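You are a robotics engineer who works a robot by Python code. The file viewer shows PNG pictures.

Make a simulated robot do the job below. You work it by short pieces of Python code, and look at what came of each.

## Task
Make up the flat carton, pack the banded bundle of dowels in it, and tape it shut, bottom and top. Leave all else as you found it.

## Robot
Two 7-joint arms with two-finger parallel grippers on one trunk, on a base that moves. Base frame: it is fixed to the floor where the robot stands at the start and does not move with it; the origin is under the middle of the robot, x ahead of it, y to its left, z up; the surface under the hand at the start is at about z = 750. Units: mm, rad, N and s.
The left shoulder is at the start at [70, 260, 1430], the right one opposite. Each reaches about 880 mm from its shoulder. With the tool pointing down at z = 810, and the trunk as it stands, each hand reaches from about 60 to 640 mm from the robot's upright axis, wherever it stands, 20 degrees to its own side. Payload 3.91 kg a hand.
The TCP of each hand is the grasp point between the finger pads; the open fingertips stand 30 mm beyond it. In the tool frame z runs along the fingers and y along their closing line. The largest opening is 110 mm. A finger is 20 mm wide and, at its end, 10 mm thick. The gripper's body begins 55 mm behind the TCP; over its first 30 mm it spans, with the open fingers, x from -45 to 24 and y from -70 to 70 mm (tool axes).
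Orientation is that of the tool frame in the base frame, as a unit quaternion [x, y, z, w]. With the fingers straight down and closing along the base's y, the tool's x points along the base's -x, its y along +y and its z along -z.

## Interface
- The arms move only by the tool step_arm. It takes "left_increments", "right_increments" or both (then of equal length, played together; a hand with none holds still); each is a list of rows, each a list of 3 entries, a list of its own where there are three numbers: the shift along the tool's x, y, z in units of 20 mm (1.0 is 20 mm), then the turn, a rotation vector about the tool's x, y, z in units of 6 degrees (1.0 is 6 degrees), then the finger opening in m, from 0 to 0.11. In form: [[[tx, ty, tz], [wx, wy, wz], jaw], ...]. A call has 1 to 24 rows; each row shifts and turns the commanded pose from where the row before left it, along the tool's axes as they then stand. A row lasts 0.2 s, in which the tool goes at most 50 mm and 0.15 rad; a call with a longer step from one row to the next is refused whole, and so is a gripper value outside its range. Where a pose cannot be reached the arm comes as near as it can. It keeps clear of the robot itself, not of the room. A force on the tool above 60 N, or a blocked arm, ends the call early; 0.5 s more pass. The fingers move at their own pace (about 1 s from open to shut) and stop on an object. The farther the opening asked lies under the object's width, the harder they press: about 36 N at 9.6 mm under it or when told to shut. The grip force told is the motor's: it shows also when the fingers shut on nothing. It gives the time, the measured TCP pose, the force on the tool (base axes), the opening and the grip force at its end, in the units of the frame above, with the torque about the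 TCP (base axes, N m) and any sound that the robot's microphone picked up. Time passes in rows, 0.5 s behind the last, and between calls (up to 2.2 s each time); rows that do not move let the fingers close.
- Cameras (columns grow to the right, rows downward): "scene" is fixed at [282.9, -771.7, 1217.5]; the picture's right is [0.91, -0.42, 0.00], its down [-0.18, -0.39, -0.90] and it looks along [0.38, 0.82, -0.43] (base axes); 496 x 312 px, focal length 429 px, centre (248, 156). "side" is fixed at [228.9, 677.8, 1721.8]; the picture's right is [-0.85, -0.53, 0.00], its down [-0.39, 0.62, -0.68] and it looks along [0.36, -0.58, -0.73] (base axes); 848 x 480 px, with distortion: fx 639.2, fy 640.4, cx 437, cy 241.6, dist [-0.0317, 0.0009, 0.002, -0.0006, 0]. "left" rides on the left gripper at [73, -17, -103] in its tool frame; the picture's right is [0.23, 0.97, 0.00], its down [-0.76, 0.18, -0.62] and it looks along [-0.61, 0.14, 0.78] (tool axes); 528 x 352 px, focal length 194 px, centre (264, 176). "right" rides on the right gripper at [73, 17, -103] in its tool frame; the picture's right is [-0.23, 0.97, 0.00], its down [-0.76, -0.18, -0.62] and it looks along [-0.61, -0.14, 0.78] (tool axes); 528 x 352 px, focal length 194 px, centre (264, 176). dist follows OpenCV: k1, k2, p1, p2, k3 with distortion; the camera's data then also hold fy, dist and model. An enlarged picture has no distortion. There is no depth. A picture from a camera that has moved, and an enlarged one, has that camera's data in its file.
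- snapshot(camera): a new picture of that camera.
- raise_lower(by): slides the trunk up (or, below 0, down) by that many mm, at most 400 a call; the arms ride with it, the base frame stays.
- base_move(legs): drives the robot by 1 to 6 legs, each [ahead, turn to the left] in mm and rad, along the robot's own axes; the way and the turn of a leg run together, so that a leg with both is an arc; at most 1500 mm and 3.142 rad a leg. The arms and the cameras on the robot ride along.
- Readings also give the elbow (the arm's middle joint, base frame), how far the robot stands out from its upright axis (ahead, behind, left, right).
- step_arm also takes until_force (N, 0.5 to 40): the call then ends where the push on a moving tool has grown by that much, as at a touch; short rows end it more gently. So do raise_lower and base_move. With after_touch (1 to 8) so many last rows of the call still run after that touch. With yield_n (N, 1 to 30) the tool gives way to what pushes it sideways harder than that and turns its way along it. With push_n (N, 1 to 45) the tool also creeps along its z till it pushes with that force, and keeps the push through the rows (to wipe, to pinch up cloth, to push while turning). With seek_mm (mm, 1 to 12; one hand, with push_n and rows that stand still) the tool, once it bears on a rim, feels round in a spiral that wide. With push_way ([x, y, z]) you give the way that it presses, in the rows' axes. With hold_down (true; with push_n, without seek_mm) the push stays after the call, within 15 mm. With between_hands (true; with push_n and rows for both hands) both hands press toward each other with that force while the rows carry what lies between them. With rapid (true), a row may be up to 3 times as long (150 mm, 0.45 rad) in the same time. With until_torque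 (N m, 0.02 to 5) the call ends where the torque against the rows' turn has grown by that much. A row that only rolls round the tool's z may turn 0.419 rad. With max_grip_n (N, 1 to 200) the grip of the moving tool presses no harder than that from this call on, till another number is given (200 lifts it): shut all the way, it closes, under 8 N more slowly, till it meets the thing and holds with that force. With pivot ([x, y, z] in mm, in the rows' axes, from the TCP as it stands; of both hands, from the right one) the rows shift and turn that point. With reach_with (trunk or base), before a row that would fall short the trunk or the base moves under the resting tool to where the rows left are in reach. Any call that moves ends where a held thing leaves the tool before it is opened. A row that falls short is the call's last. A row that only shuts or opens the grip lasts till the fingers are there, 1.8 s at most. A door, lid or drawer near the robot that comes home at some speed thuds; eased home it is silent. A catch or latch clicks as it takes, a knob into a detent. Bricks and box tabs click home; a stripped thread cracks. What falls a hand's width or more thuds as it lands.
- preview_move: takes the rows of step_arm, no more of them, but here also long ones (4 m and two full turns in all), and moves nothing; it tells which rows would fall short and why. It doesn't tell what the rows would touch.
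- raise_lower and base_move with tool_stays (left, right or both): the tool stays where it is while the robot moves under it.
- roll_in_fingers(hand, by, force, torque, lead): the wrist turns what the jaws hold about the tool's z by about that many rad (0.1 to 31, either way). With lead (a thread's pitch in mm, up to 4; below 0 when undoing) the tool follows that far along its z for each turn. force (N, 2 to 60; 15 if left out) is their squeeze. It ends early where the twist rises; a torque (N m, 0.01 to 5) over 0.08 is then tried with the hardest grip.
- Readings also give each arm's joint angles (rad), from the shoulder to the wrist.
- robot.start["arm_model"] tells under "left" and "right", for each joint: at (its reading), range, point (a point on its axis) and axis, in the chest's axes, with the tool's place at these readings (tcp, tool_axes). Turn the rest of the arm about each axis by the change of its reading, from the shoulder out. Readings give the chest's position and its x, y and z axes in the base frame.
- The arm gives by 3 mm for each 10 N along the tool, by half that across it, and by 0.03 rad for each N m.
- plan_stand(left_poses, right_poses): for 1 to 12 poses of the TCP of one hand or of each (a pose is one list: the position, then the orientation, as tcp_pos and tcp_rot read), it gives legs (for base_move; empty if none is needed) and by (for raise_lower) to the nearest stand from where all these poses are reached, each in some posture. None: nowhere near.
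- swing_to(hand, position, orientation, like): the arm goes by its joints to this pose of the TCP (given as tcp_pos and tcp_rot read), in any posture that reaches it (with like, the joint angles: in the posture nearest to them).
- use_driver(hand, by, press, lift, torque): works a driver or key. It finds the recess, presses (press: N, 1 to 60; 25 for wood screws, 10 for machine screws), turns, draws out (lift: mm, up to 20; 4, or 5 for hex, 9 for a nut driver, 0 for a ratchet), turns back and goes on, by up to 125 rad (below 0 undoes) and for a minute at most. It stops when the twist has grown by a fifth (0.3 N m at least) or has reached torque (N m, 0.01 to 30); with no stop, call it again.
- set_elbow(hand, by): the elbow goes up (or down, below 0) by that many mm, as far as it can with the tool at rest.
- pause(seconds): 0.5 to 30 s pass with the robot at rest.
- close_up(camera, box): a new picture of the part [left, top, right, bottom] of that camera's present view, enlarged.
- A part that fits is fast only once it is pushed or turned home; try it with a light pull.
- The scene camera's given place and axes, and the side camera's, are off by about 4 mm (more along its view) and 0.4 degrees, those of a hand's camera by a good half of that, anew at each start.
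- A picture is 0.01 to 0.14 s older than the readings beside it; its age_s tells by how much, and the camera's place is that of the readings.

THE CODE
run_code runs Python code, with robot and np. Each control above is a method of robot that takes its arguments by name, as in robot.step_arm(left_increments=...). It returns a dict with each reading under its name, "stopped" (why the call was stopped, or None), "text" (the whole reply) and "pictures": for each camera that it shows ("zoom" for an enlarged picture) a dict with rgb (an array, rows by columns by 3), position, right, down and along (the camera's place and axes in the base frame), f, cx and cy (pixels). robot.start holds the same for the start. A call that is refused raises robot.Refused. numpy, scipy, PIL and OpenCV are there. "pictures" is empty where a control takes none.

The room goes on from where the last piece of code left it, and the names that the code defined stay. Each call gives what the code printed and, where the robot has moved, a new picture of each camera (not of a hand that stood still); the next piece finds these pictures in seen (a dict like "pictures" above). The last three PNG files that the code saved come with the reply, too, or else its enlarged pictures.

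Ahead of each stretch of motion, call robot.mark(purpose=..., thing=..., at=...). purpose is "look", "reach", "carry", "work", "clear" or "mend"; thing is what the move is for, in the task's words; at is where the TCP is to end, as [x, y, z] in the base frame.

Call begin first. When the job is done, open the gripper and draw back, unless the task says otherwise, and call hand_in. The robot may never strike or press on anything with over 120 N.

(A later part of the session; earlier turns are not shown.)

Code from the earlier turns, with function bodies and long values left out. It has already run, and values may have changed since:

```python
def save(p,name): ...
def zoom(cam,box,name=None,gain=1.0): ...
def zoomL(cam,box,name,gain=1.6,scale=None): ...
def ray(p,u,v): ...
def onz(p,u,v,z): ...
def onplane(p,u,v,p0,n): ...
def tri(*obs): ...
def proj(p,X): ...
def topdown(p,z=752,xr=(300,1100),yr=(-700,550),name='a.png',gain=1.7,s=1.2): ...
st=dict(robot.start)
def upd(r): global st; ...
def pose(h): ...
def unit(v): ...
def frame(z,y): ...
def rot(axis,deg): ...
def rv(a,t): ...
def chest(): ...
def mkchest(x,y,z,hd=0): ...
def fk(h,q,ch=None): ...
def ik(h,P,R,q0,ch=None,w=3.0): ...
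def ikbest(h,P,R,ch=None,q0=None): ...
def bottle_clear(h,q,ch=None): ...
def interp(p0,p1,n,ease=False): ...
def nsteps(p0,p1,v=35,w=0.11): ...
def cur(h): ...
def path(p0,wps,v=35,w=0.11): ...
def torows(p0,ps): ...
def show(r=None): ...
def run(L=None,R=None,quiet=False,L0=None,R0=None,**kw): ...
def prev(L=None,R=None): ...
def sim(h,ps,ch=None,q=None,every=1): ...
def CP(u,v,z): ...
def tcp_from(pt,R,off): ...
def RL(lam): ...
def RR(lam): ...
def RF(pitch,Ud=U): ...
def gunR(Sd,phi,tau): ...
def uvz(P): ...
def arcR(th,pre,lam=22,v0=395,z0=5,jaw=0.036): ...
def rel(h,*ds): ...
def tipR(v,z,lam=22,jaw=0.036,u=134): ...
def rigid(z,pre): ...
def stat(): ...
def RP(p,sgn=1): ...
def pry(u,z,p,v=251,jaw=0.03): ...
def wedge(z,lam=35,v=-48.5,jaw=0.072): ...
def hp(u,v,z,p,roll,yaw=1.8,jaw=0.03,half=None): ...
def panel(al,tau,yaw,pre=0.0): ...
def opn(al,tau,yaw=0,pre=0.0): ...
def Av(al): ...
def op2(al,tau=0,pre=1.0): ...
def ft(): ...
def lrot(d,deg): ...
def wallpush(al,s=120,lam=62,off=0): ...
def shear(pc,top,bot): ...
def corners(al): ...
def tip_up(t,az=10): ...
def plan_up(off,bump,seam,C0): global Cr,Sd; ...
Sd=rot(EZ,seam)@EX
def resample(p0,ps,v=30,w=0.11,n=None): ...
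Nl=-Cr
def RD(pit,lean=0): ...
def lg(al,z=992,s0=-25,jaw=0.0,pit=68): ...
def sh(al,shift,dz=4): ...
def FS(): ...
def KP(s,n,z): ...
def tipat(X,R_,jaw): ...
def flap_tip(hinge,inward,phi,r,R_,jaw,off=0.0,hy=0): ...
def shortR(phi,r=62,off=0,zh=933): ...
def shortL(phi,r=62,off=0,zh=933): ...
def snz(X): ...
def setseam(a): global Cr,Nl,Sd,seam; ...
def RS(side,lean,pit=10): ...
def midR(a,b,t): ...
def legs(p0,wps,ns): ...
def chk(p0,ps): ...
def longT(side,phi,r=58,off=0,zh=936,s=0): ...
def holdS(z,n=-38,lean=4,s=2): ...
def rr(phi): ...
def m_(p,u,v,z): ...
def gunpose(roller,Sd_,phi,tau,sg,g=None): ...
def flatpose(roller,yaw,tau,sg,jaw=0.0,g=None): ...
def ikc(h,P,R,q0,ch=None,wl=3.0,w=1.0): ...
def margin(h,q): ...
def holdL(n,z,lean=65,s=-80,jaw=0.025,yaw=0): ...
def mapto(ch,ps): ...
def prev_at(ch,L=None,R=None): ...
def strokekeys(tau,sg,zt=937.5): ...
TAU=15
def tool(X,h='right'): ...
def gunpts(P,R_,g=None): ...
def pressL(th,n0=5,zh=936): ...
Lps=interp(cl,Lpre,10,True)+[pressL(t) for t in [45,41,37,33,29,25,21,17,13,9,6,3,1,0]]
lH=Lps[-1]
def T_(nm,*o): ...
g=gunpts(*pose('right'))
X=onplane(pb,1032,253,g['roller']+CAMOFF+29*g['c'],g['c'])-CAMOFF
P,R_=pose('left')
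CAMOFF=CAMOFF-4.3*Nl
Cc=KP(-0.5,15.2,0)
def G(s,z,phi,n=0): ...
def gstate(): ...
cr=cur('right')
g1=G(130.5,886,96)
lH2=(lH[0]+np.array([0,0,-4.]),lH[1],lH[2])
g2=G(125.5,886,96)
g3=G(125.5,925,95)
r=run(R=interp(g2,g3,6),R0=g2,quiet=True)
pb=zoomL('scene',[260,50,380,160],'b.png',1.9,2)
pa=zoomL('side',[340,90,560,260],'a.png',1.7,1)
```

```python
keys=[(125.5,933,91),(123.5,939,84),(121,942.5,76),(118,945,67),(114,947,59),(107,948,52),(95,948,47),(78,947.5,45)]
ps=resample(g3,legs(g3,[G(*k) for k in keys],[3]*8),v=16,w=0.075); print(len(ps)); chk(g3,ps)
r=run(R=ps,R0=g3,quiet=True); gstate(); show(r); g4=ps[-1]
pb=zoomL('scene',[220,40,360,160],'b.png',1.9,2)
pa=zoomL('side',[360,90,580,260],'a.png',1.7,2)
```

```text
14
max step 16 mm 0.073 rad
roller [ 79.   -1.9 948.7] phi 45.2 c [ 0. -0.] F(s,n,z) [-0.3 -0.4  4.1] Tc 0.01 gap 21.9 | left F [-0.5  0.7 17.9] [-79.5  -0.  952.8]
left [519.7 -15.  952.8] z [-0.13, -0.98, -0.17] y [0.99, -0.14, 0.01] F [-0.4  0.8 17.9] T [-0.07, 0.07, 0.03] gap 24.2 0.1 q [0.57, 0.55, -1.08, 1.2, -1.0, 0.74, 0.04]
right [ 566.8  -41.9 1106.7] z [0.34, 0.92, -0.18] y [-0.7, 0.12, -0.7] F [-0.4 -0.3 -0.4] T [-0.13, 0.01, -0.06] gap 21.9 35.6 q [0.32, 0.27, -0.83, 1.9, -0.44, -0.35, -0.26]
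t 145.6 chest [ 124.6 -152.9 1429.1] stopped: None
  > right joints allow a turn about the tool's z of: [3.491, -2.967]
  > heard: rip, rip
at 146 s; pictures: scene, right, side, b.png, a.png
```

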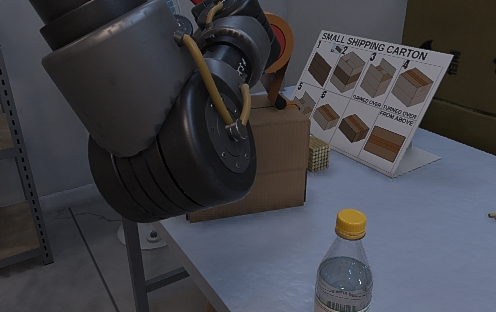

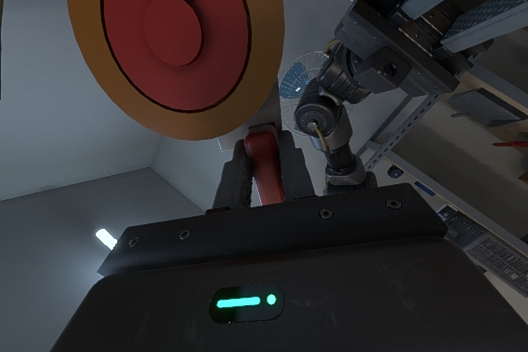

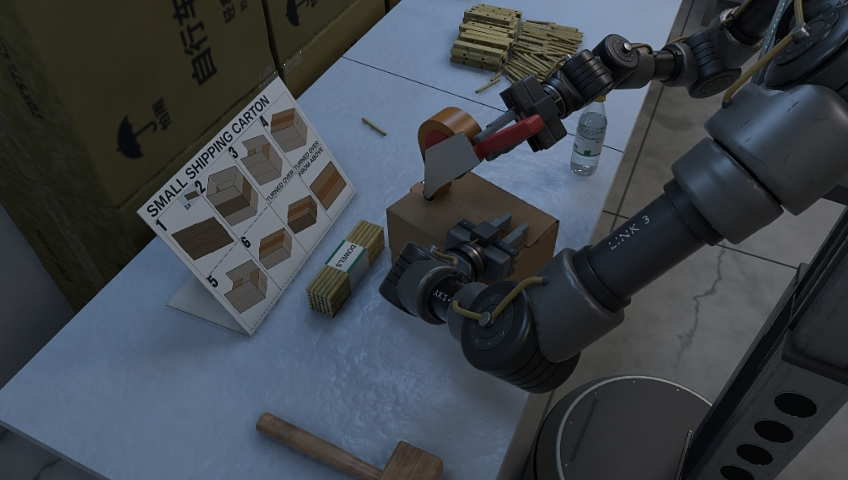

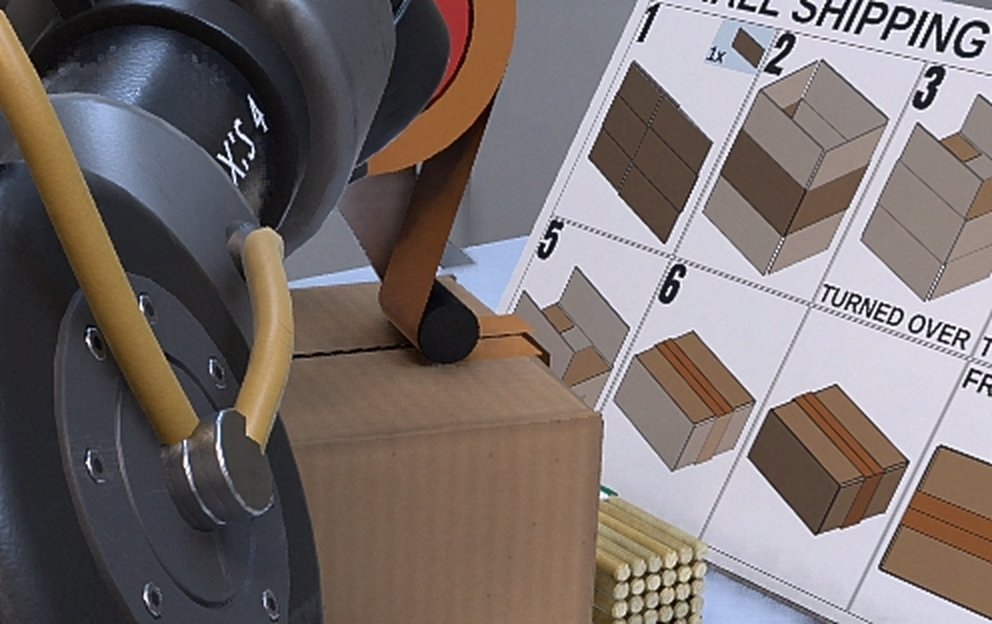

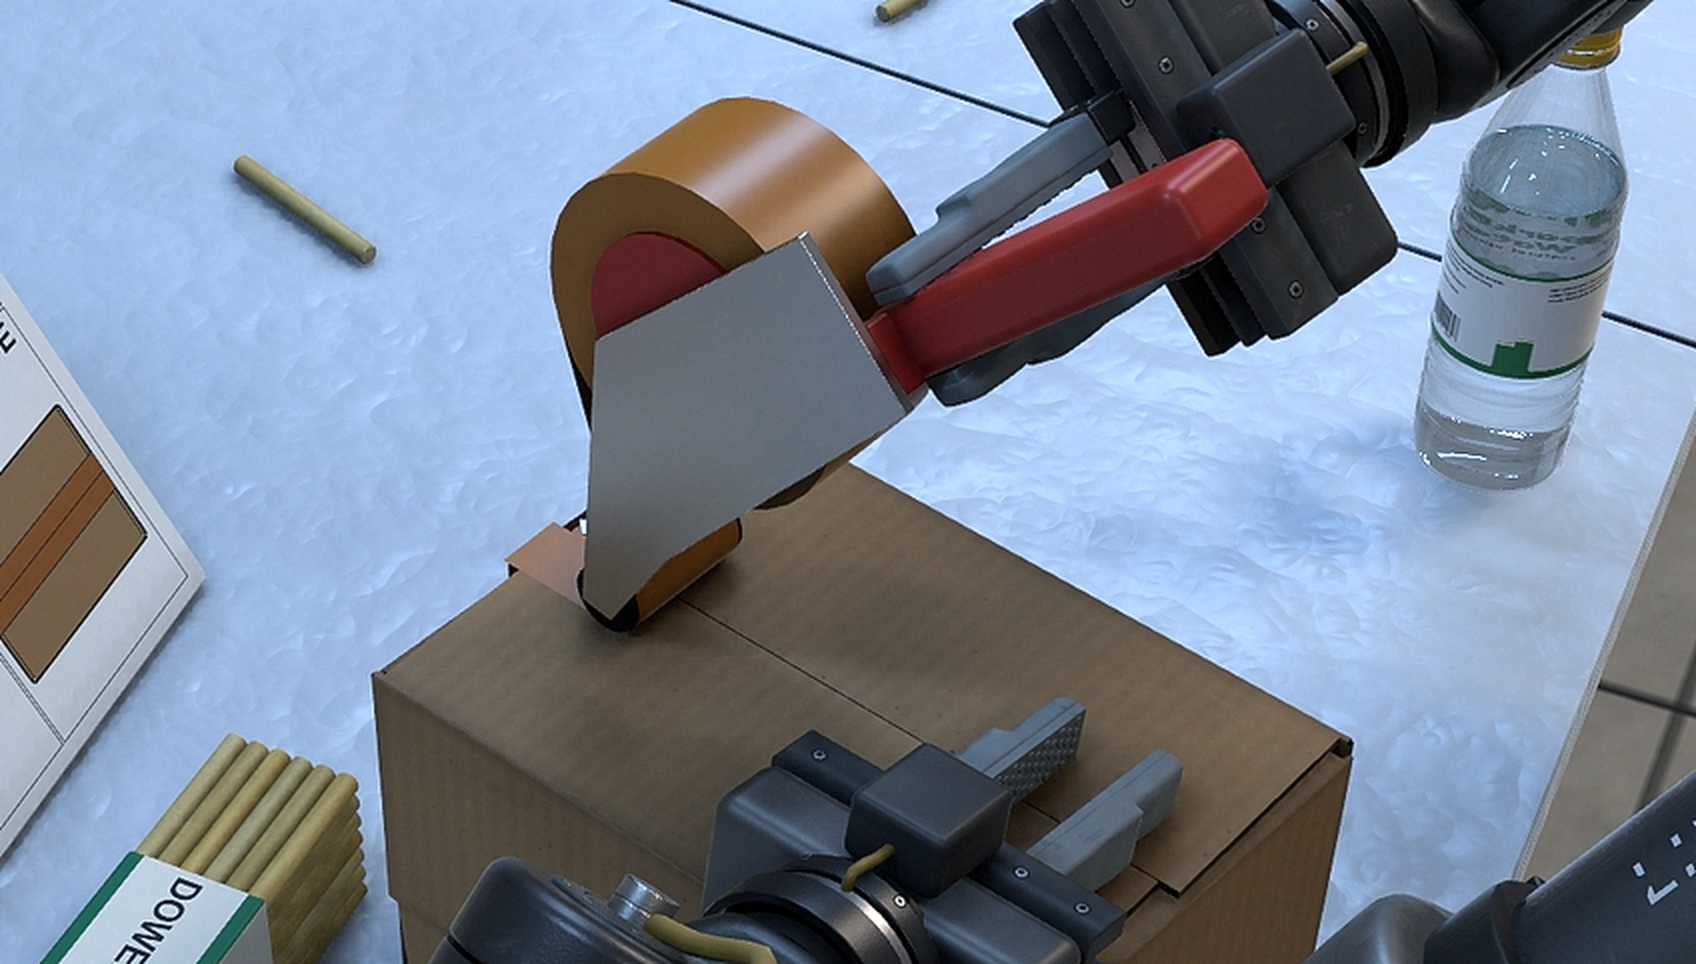

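```python
g5=G(-12,945.5,45,1)
Rs=legs(g4,[G(64,945.5,45,0.5),g5],[1,5])
r=run(R=Rs,R0=g4,quiet=True); gstate(); show(r)
if not r['stopped']:
    up=np.array([0,0,10.])
    lA=(lH2[0]+up,lH2[1],lH2[2]); lB=(lH2[0]+up+np.array([0,0,2.])+Nl*80,lH2[1],lH2[2]); lH3=(lH2[0]+Nl*82+np.array([0,0,0.5]),lH2[1],lH2[2])
    robot.mark(purpose='work',thing='carton (hold it beside the seam)',at=lH3[0].tolist())
    r=run(L=legs(lH2,[lA,lB,lH3],[2,4,3]),L0=lH2,quiet=True); gstate(); show(r)
pb=zoomL('scene',[160,40,360,160],'b.png',1.9,2)
pa=zoomL('side',[380,90,600,260],'a.png',1.7,2)
```

```text
roller [-10.2   0.7 949.3] phi 44.7 c [ 0. -0.] F(s,n,z) [0.3 0.1 5.8] Tc 0.43 gap 21.9 | left F [ 0.  -0.1 16. ] [-79.6  -0.  952.8]
left [519.6 -15.  952.8] z [-0.13, -0.98, -0.16] y [0.99, -0.13, 0.01] F [ 0.  -0.1 16. ] T [-0.08, 0.11, 0.11] gap 24.2 0.0 q [0.57, 0.55, -1.08, 1.2, -1.0, 0.74, 0.04]
right [ 477.6  -25.1 1106.2] z [0.34, 0.92, -0.17] y [-0.69, 0.12, -0.71] F [0.3 0.1 1.3] T [-0.1, -0.42, -0.06] gap 21.9 36.8 q [0.13, 0.24, -0.91, 2.06, -0.31, -0.48, -0.45]
t 147.2 chest [ 124.7 -152.1 1429.2] stopped: None
  > right joints allow a turn about the tool's z of: [3.491, -2.618]
  > heard: rip
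roller [ -9.5   0.5 949.4] phi 44.6 c [ 0. -0.] F(s,n,z) [0.3 0.5 6. ] Tc 0.44 gap 21.9 | left F [-1.4  1.  11.3] [-79.7  80.4 953.6]
left [532.8  64.4 953.6] z [-0.13, -0.98, -0.16] y [0.99, -0.14, 0.01] F [-1.2  1.2 11.3] T [-0.34, 0.09, -0.03] gap 24.5 0.1 q [0.7, 0.62, -1.24, 1.02, -1.08, 0.98, -0.11]
right [ 478.1  -25.2 1106.1] z [0.34, 0.92, -0.17] y [-0.69, 0.12, -0.71] F [0.4 0.4 1.5] T [-0.04, -0.44, 0.02] gap 21.9 35.8 q [0.13, 0.24, -0.91, 2.06, -0.31, -0.48, -0.45]
t 149.2 chest [ 124.9 -151.4 1428.3] stopped: None
  > left joints allow a turn about the tool's z of: [4.363, -3.316]
at 149 s; pictures: scene, right, left, side, b.png, a.png
```

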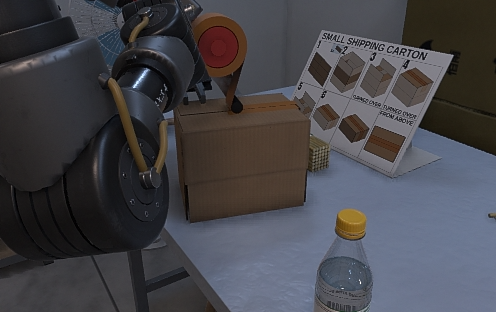

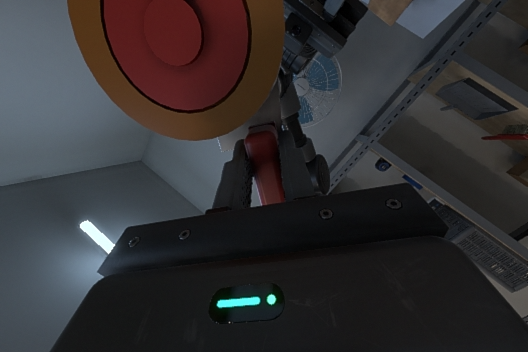

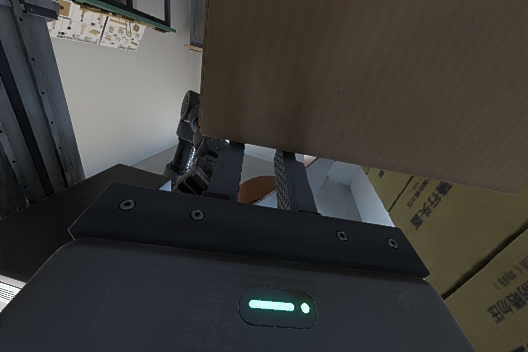

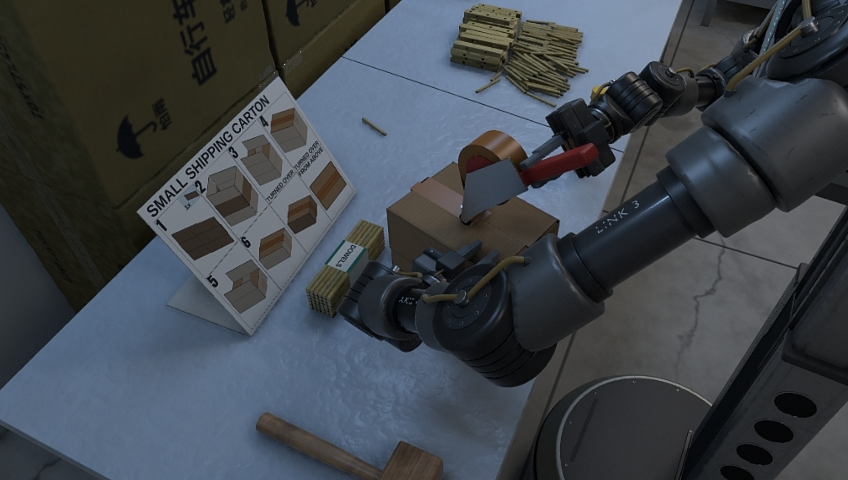

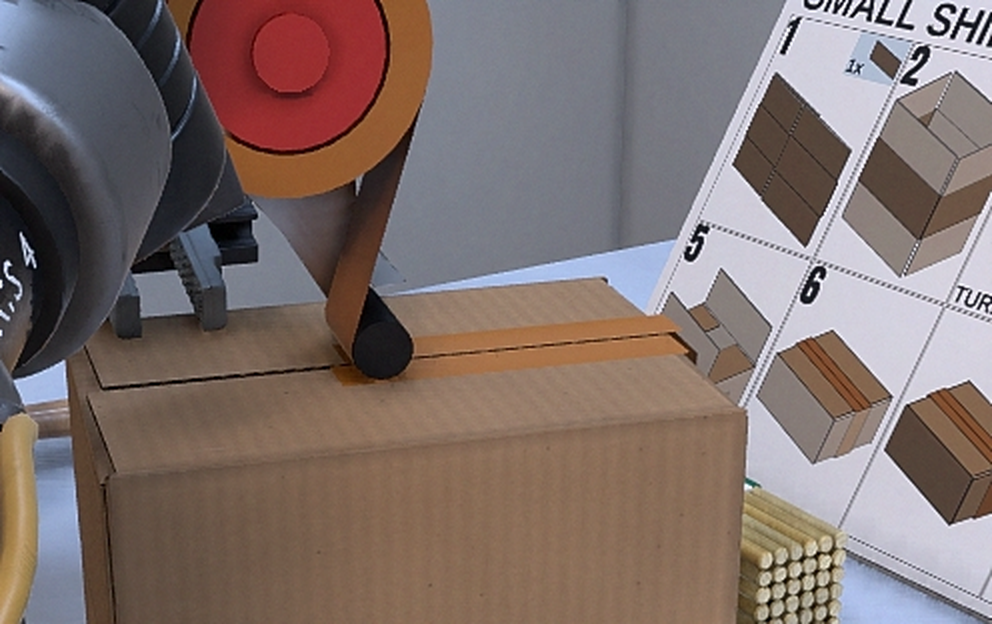

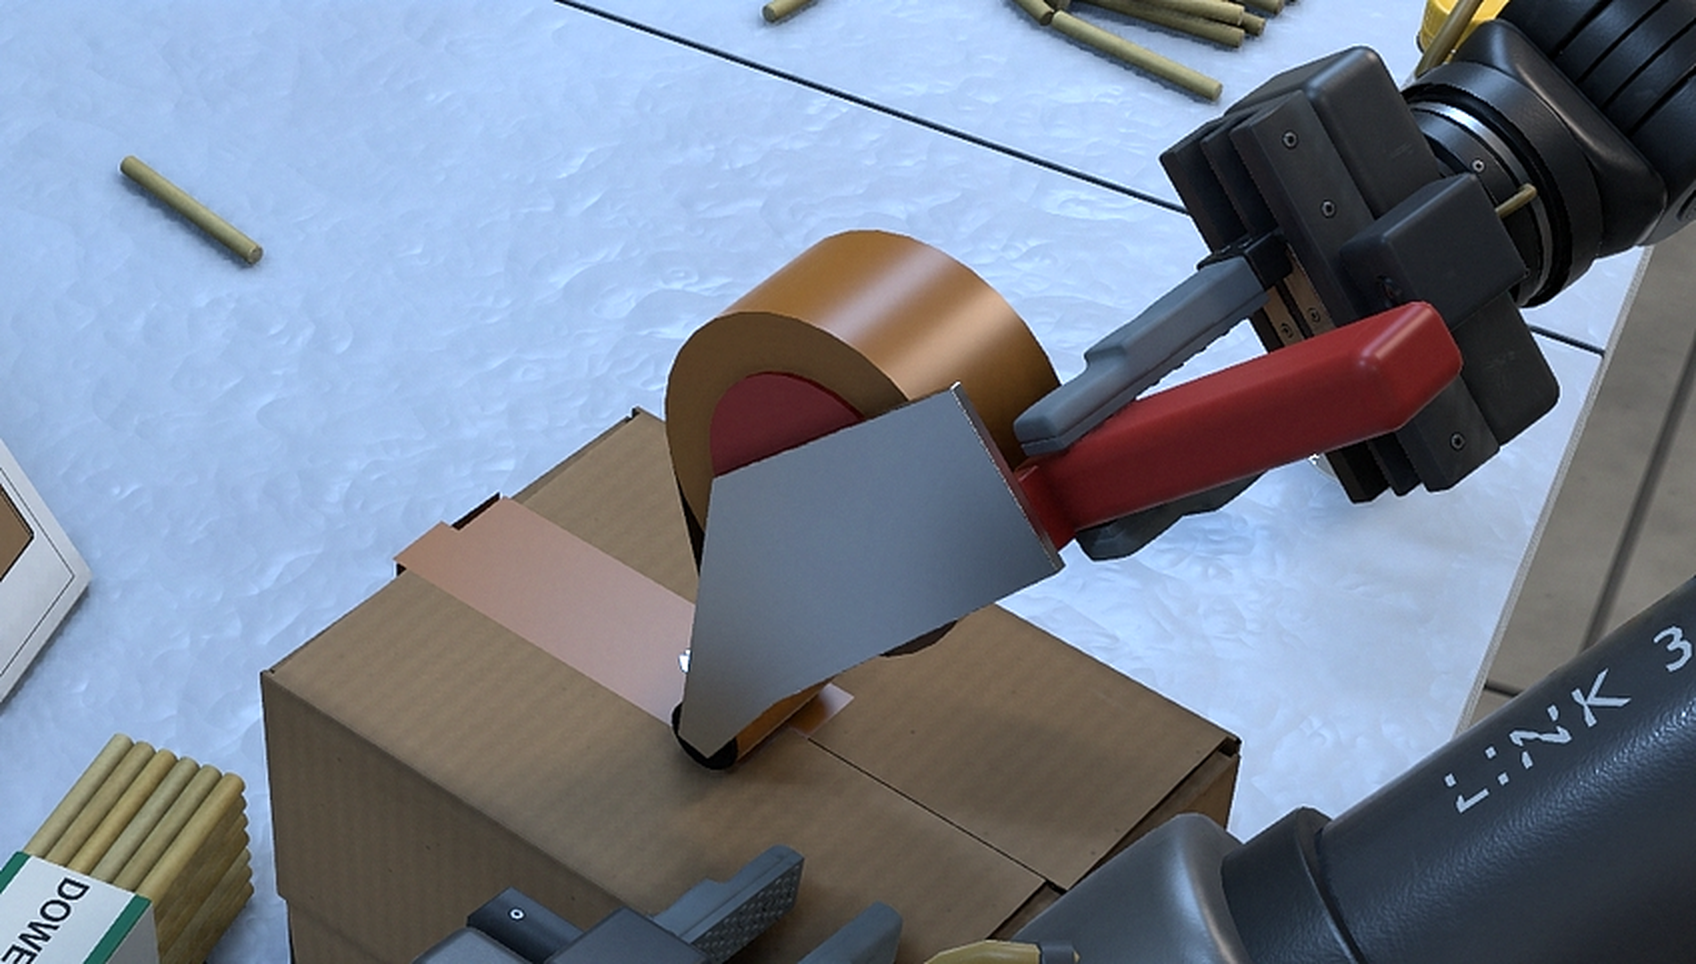

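```python
keys=[(-60,945.3,38,1),(-110,945,32,1),(-120,944,31,1),(-126,941,30,1),(-130,936.5,30,1),(-132,930,30,1),(-132,920,30,1)]
Rs=legs(g5,[G(*k) for k in keys],[3,3,1,1,1,1,1]); chk(g5,Rs); g6=Rs[-1]
lH4=(lH3[0]+np.array([0,0,-2.]),lH3[1],lH3[2])
pv=robot.preview_move(right_increments=torows(g5,Rs+[G(-132,884,30,1),G(-140,880,60,1),G(-155,860,80,1)]))['text']; print(pv)
if 'every row' in pv:
    robot.mark(purpose='work',thing='tape on the carton bottom',at=G(-132,884,30,1)[0].tolist())
    r=run(L=[lH4],L0=lH3,R=Rs,R0=g5,quiet=True); gstate(); show(r)
    pb=zoomL('scene',[100,40,320,200],'b.png',1.9,2)
    pa=zoomL('side',[420,120,660,310],'a.png',1.7,2)
```

```text
max step 23 mm 0.041 rad
every row is in reach
roller [-131.7    1.6  931. ] phi 27.7 c [ 0. -0.] F(s,n,z) [-5.1 -1.  13.8] Tc 1.27 gap 23.7 | left F [ 0.3  0.1 18.7] [-81.6  80.7 952.4]
left [531.   65.  952.4] z [-0.13, -0.98, -0.15] y [0.99, -0.14, 0.01] F [ 0.3  0.1 18.7] T [-0.51, 0.18, 0.04] gap 24.6 0.0 q [0.7, 0.61, -1.26, 1.0, -1.08, 1.0, -0.12]
right [ 317.3    0.8 1049.1] z [0.37, 0.92, -0.11] y [-0.46, 0.08, -0.89] F [-5.2 -0.1  9.3] T [-0.09, -1.27, 0.1] gap 23.7 36.1 q [-0.28, 0.19, -1.1, 1.99, 0.0, -0.23, -1.26]
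t 151.8 chest [ 121.5 -152.4 1428.1] stopped: None
  > left joints allow a turn about the tool's z of: [4.363, -3.316]
  > right joints allow a turn about the tool's z of: [4.363, -1.92]
  > heard: rip
at 152 s; pictures: scene, right, side, b.png, a.png
```

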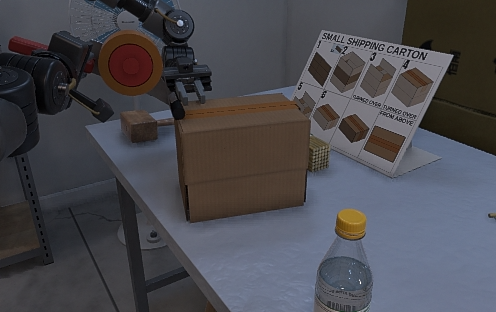

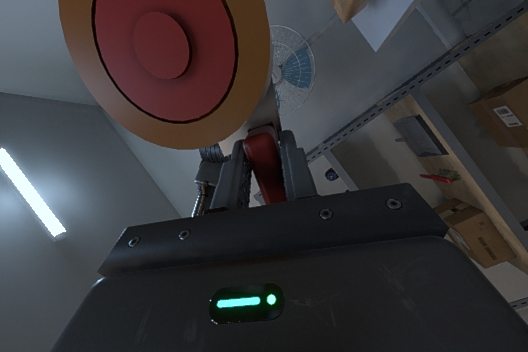

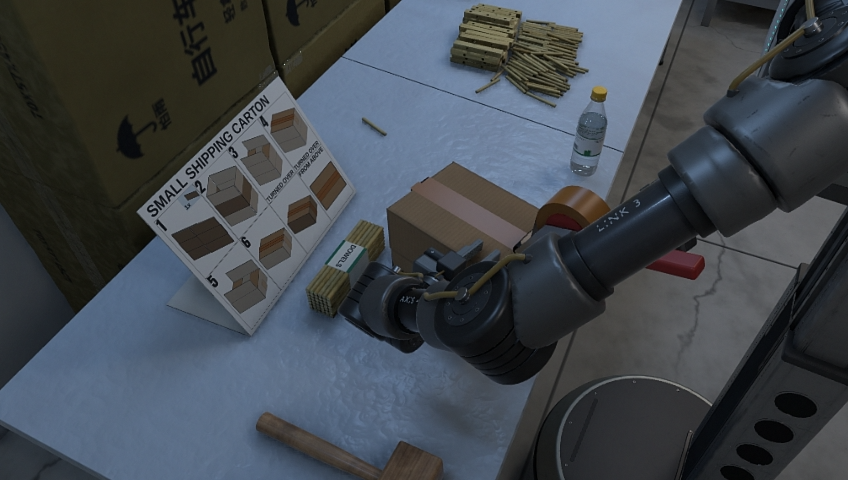

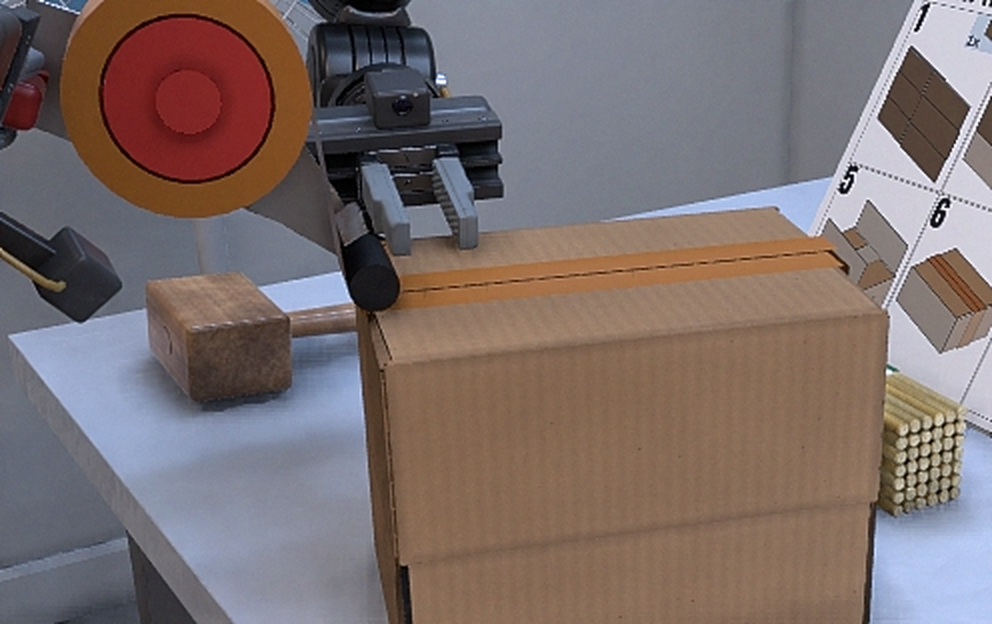

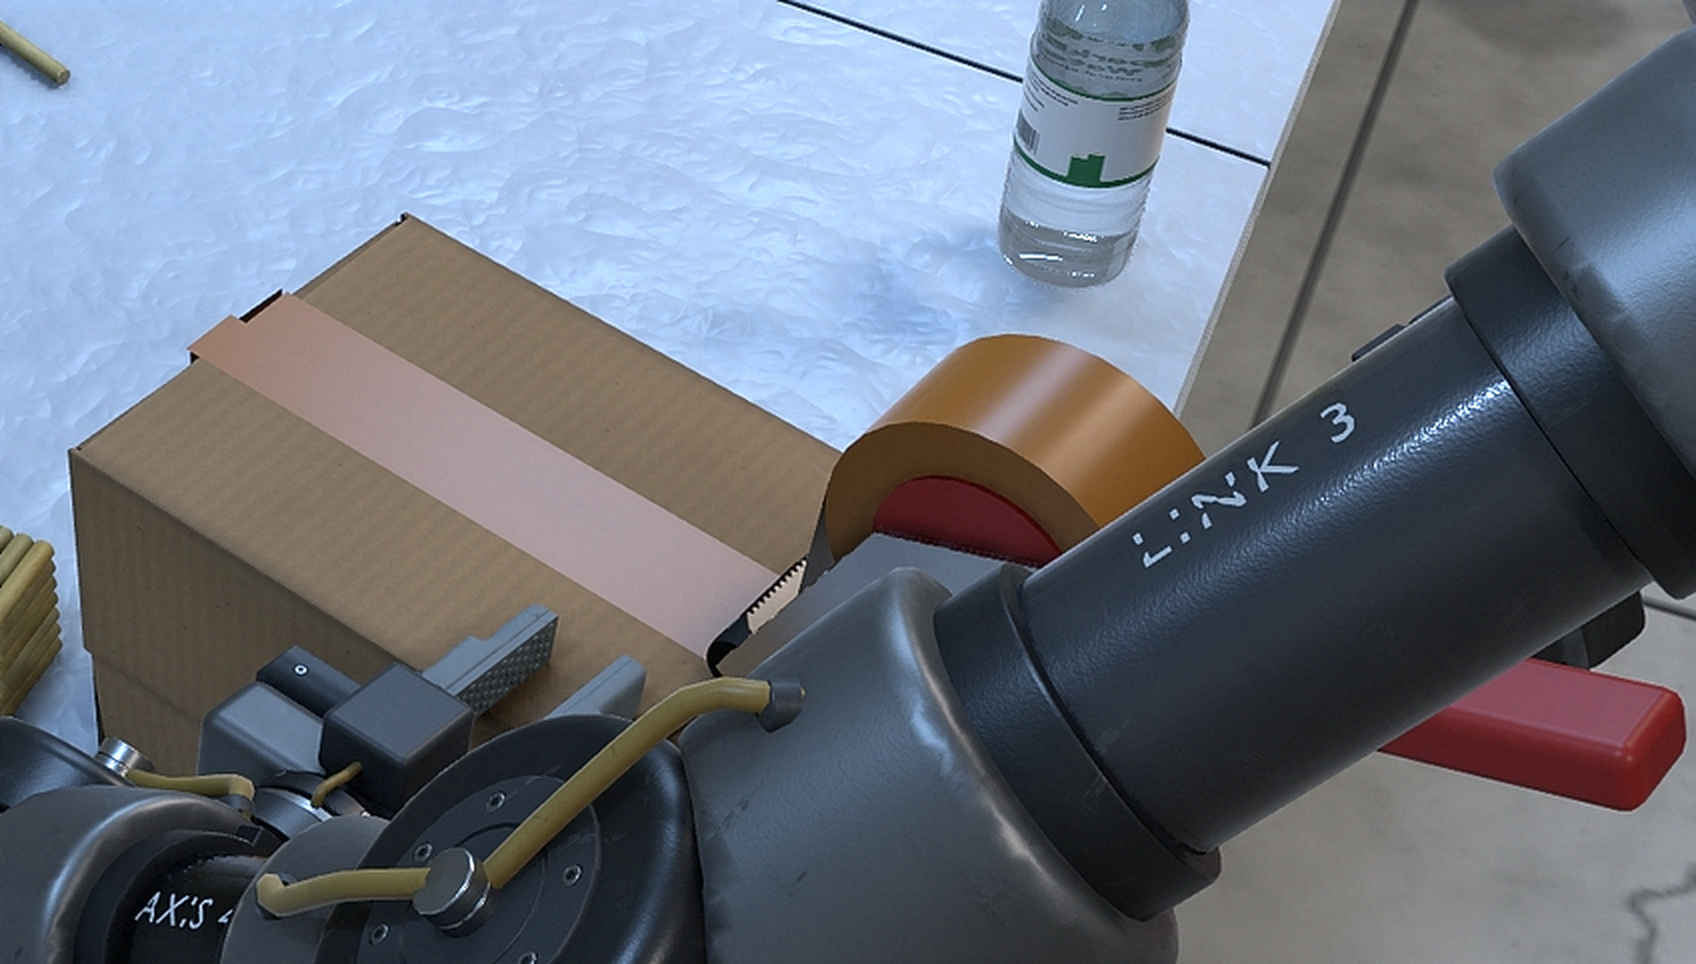

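```python
keys=[(-132,932,30,1),(-133,943,30,1),(-138,941,30,1),(-141,936,30,1),(-141,931,30,1)]
Rs=legs(g6,[G(*k) for k in keys],[1,2,1,1,1]); g7=Rs[-1]
robot.mark(purpose='mend',thing='tape gun caught on the carton edge',at=g7[0].tolist())
r=run(R=Rs,R0=g6,quiet=True); gstate(); show(r)
pb=zoomL('scene',[120,70,260,180],'b.png',1.9,2)
pr=zoomL('right',[0,0,528,352],'c.png',1.5,2)
pl=zoomL('left',[0,0,528,352],'a.png',1.5,2)
```

```text
roller [-140.5   -0.6  932.6] phi 30.3 c [ 0. -0.] F(s,n,z) [-0.4 -0.5  0.6] Tc -0.24 gap 21.9 | left F [ 0.3  1.5 19.4] [-80.2  82.  952.6]
left [532.6  66.  952.6] z [-0.14, -0.98, -0.15] y [0.99, -0.14, 0.01] F [ 0.5  1.4 19.4] T [-0.52, 0.2, 0.01] gap 24.7 0.1 q [0.7, 0.61, -1.26, 1.0, -1.08, 1.0, -0.12]
right [ 314.1    1.9 1057.7] z [0.38, 0.92, -0.13] y [-0.5, 0.09, -0.86] F [-0.5 -0.4 -3.9] T [-0.03, 0.25, 0.0] gap 21.9 36.1 q [-0.3, 0.19, -1.1, 2.03, 0.01, -0.28, -1.24]
t 153.5 chest [ 124.9 -153.2 1428.8] stopped: None
  > right joints allow a turn about the tool's z of: [4.363, -1.92]
at 153 s; pictures: scene, right, side, b.png, c.png, a.png
```

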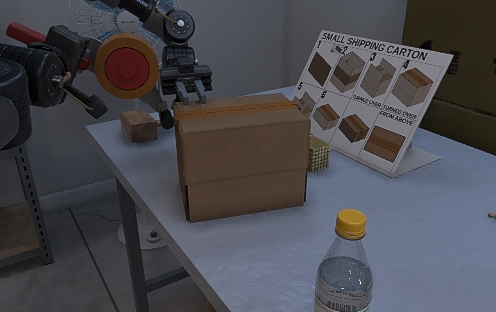

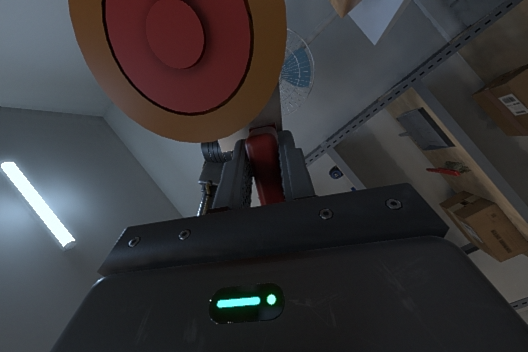

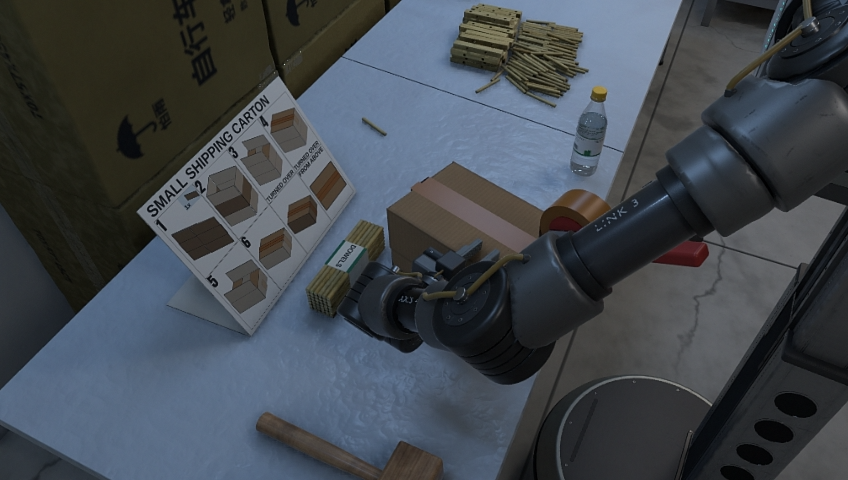

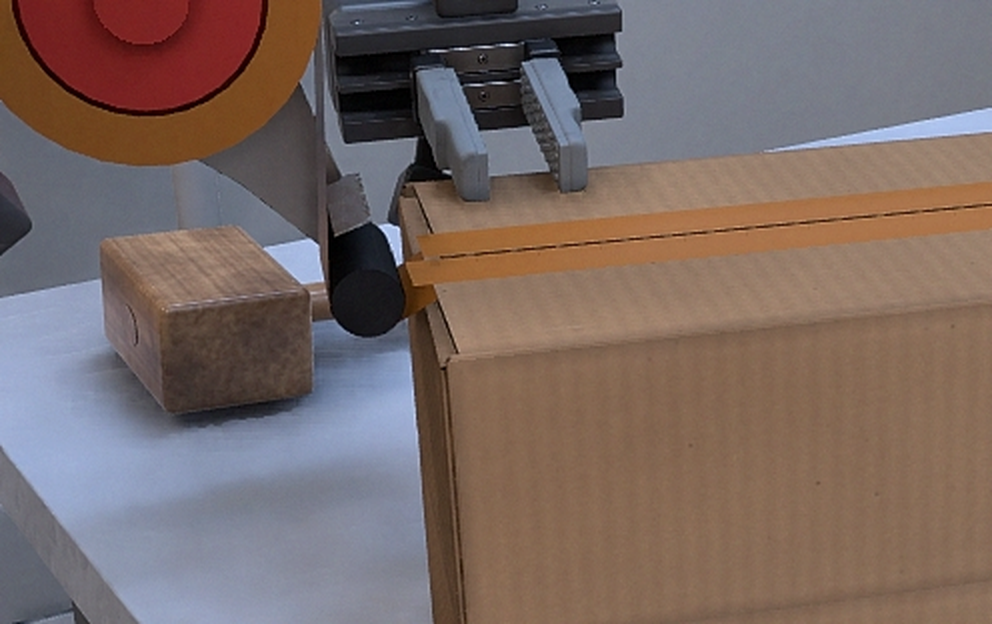

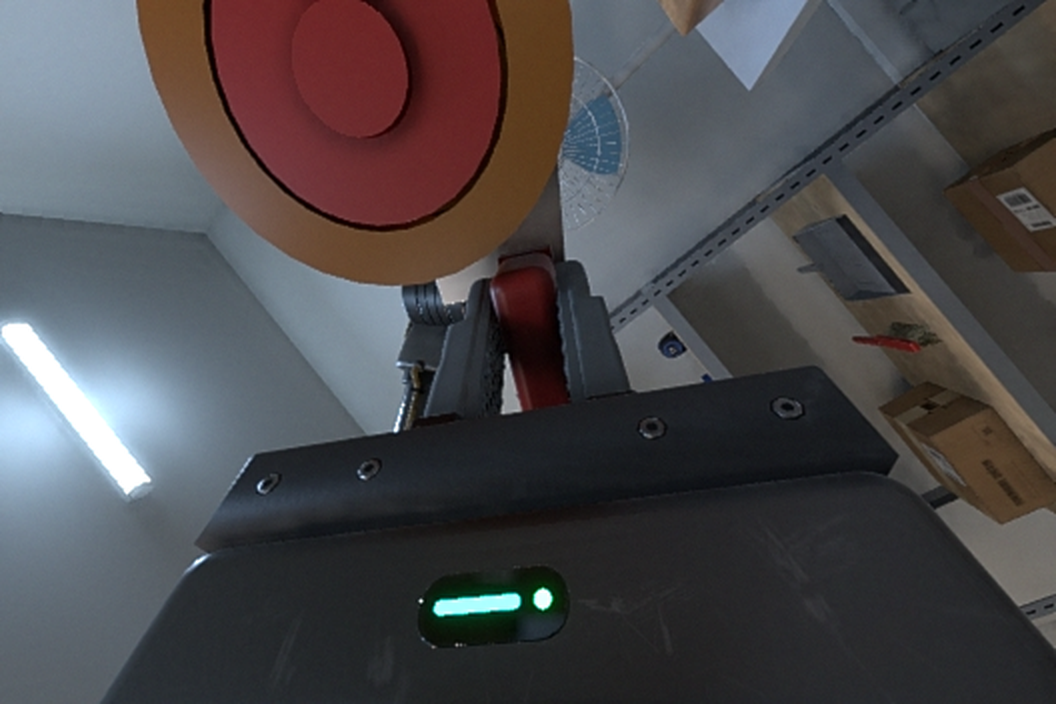

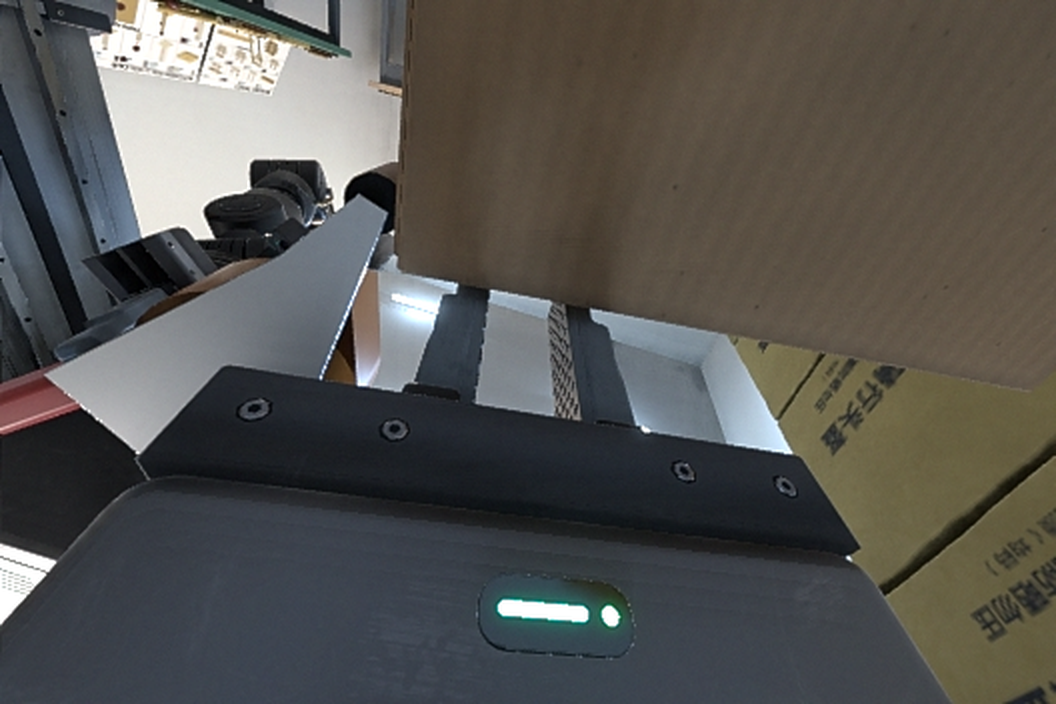

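```python
g=gunpts(*pose('right'))
for dn in (0,4,8): print(dn,snz(onplane(pb,367,302,KP(0,-25+dn,0)+CAMOFF,Nl)-CAMOFF))
print('near right corner',m_(pb,441,361,936)[1])
keys=[(-138,928,30,0),(-135,926,30,0),(-132,924,30,0),(-131,922,30,0)]
Rs=[G(*k) for k in keys]; g8=Rs[-1]
robot.mark(purpose='work',thing='tape on the carton bottom',at=G(-131,884,30,0)[0].tolist())
r=run(R=Rs,R0=g7,quiet=True); gstate(); show(r)
pb=zoomL('scene',[120,70,260,180],'b.png',1.9,2)
pl=zoomL('left',[100,0,300,200],'a.png',1.5,2)
```

```text
0 [-142.   -25.   933.7]
4 [-141.8  -21.   932.1]
8 [-141.5  -17.   930.6]
near right corner [-125.5  -87.3  936. ]
roller [-135.2   -0.9  919.8] phi 31.1 c [ 0. -0.] F(s,n,z) [-2.9  0.2  0.9] Tc -0.66 gap 21.9 | left F [-0.4  1.2 18.3] [-80.5  82.1 952.6]
left [532.3  66.2 952.6] z [-0.14, -0.98, -0.15] y [0.99, -0.14, 0.01] F [-0.2  1.2 18.3] T [-0.48, 0.17, 0.02] gap 24.4 0.0 q [0.7, 0.61, -1.26, 1.0, -1.08, 1.0, -0.12]
right [ 320.9   -0.2 1046.8] z [0.37, 0.92, -0.13] y [-0.51, 0.09, -0.86] F [-2.8  0.7 -3.6] T [0.05, 0.66, 0.02] gap 21.9 36.4 q [-0.28, 0.19, -1.09, 2.0, -0.01, -0.26, -1.2]
t 154.6 chest [ 124.3 -151.7 1428.6] stopped: None
  > right joints allow a turn about the tool's z of: [4.363, -1.92]
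at 155 s; pictures: scene, right, side, b.png, a.png
```

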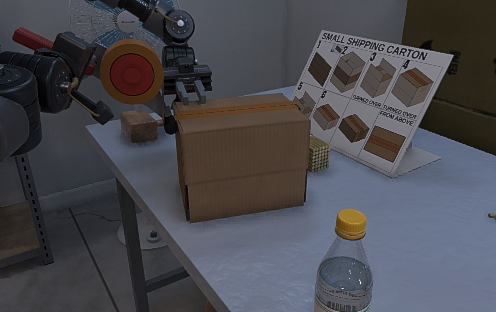

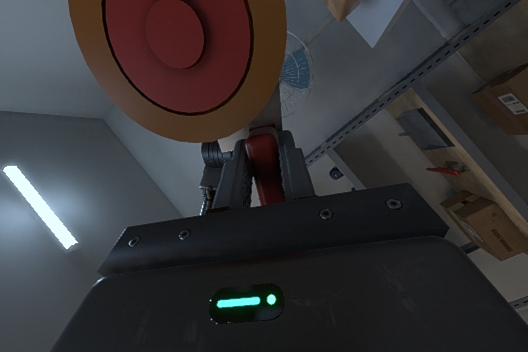

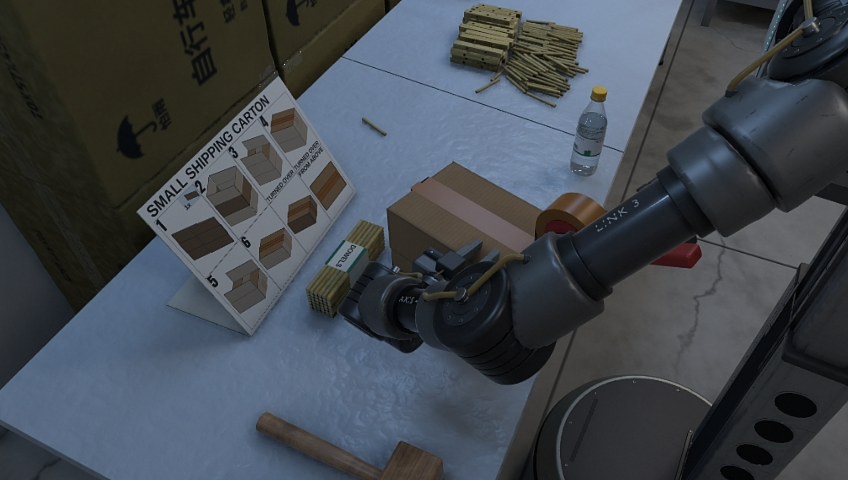

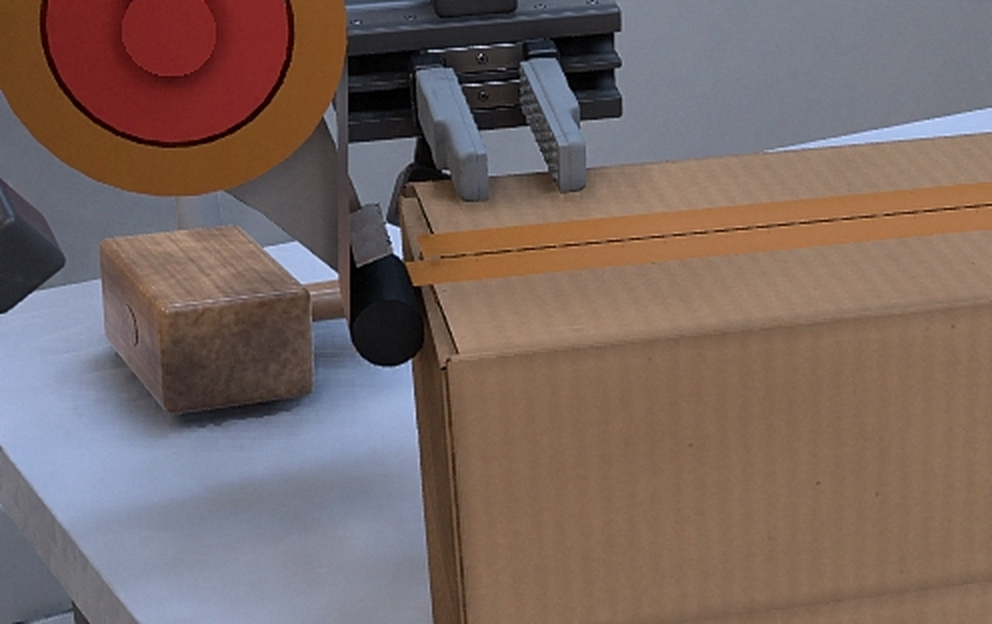

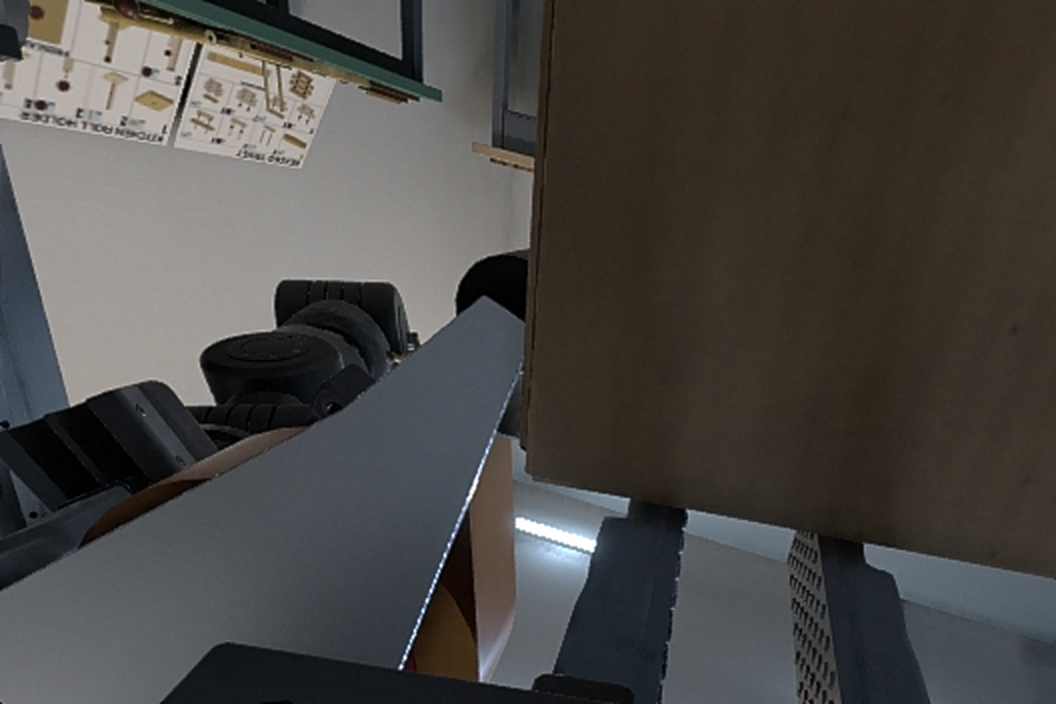

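```python
Rs=legs(g8,[G(-129.5,920,30,0),G(-129.5,887,30,0)],[1,5]); g9=Rs[-1]
r=run(R=Rs,R0=g8,quiet=True); gstate(); show(r)
pb=zoomL('scene',[130,85,250,185],'b.png',2.2,2)
pl=zoomL('left',[100,0,300,200],'a.png',1.5,2)
```

```text
roller [-134.7    0.1  884.9] phi 31.3 c [ 0. -0.] F(s,n,z) [-4.8  0.1  0.7] Tc -0.80 gap 21.9 | left F [-0.2  0.5 18.7] [-80.7  82.1 952.6]
left [532.1  66.2 952.6] z [-0.14, -0.98, -0.15] y [0.99, -0.14, 0.01] F [-0.1  0.5 18.7] T [-0.51, 0.15, 0.0] gap 24.4 0.0 q [0.7, 0.61, -1.26, 1.0, -1.08, 1.0, -0.12]
right [ 322.     0.9 1012.4] z [0.37, 0.92, -0.13] y [-0.51, 0.09, -0.85] F [-4.7  0.9 -3.8] T [0.12, 0.79, 0.08] gap 21.9 36.1 q [-0.27, 0.19, -1.08, 1.89, -0.01, -0.16, -1.19]
t 156.0 chest [ 124.3 -151.7 1428.6] stopped: None
  > right joints allow a turn about the tool's z of: [4.014, -1.92]
  > heard: rip
at 156 s; pictures: scene, right, side, b.png, a.png
```

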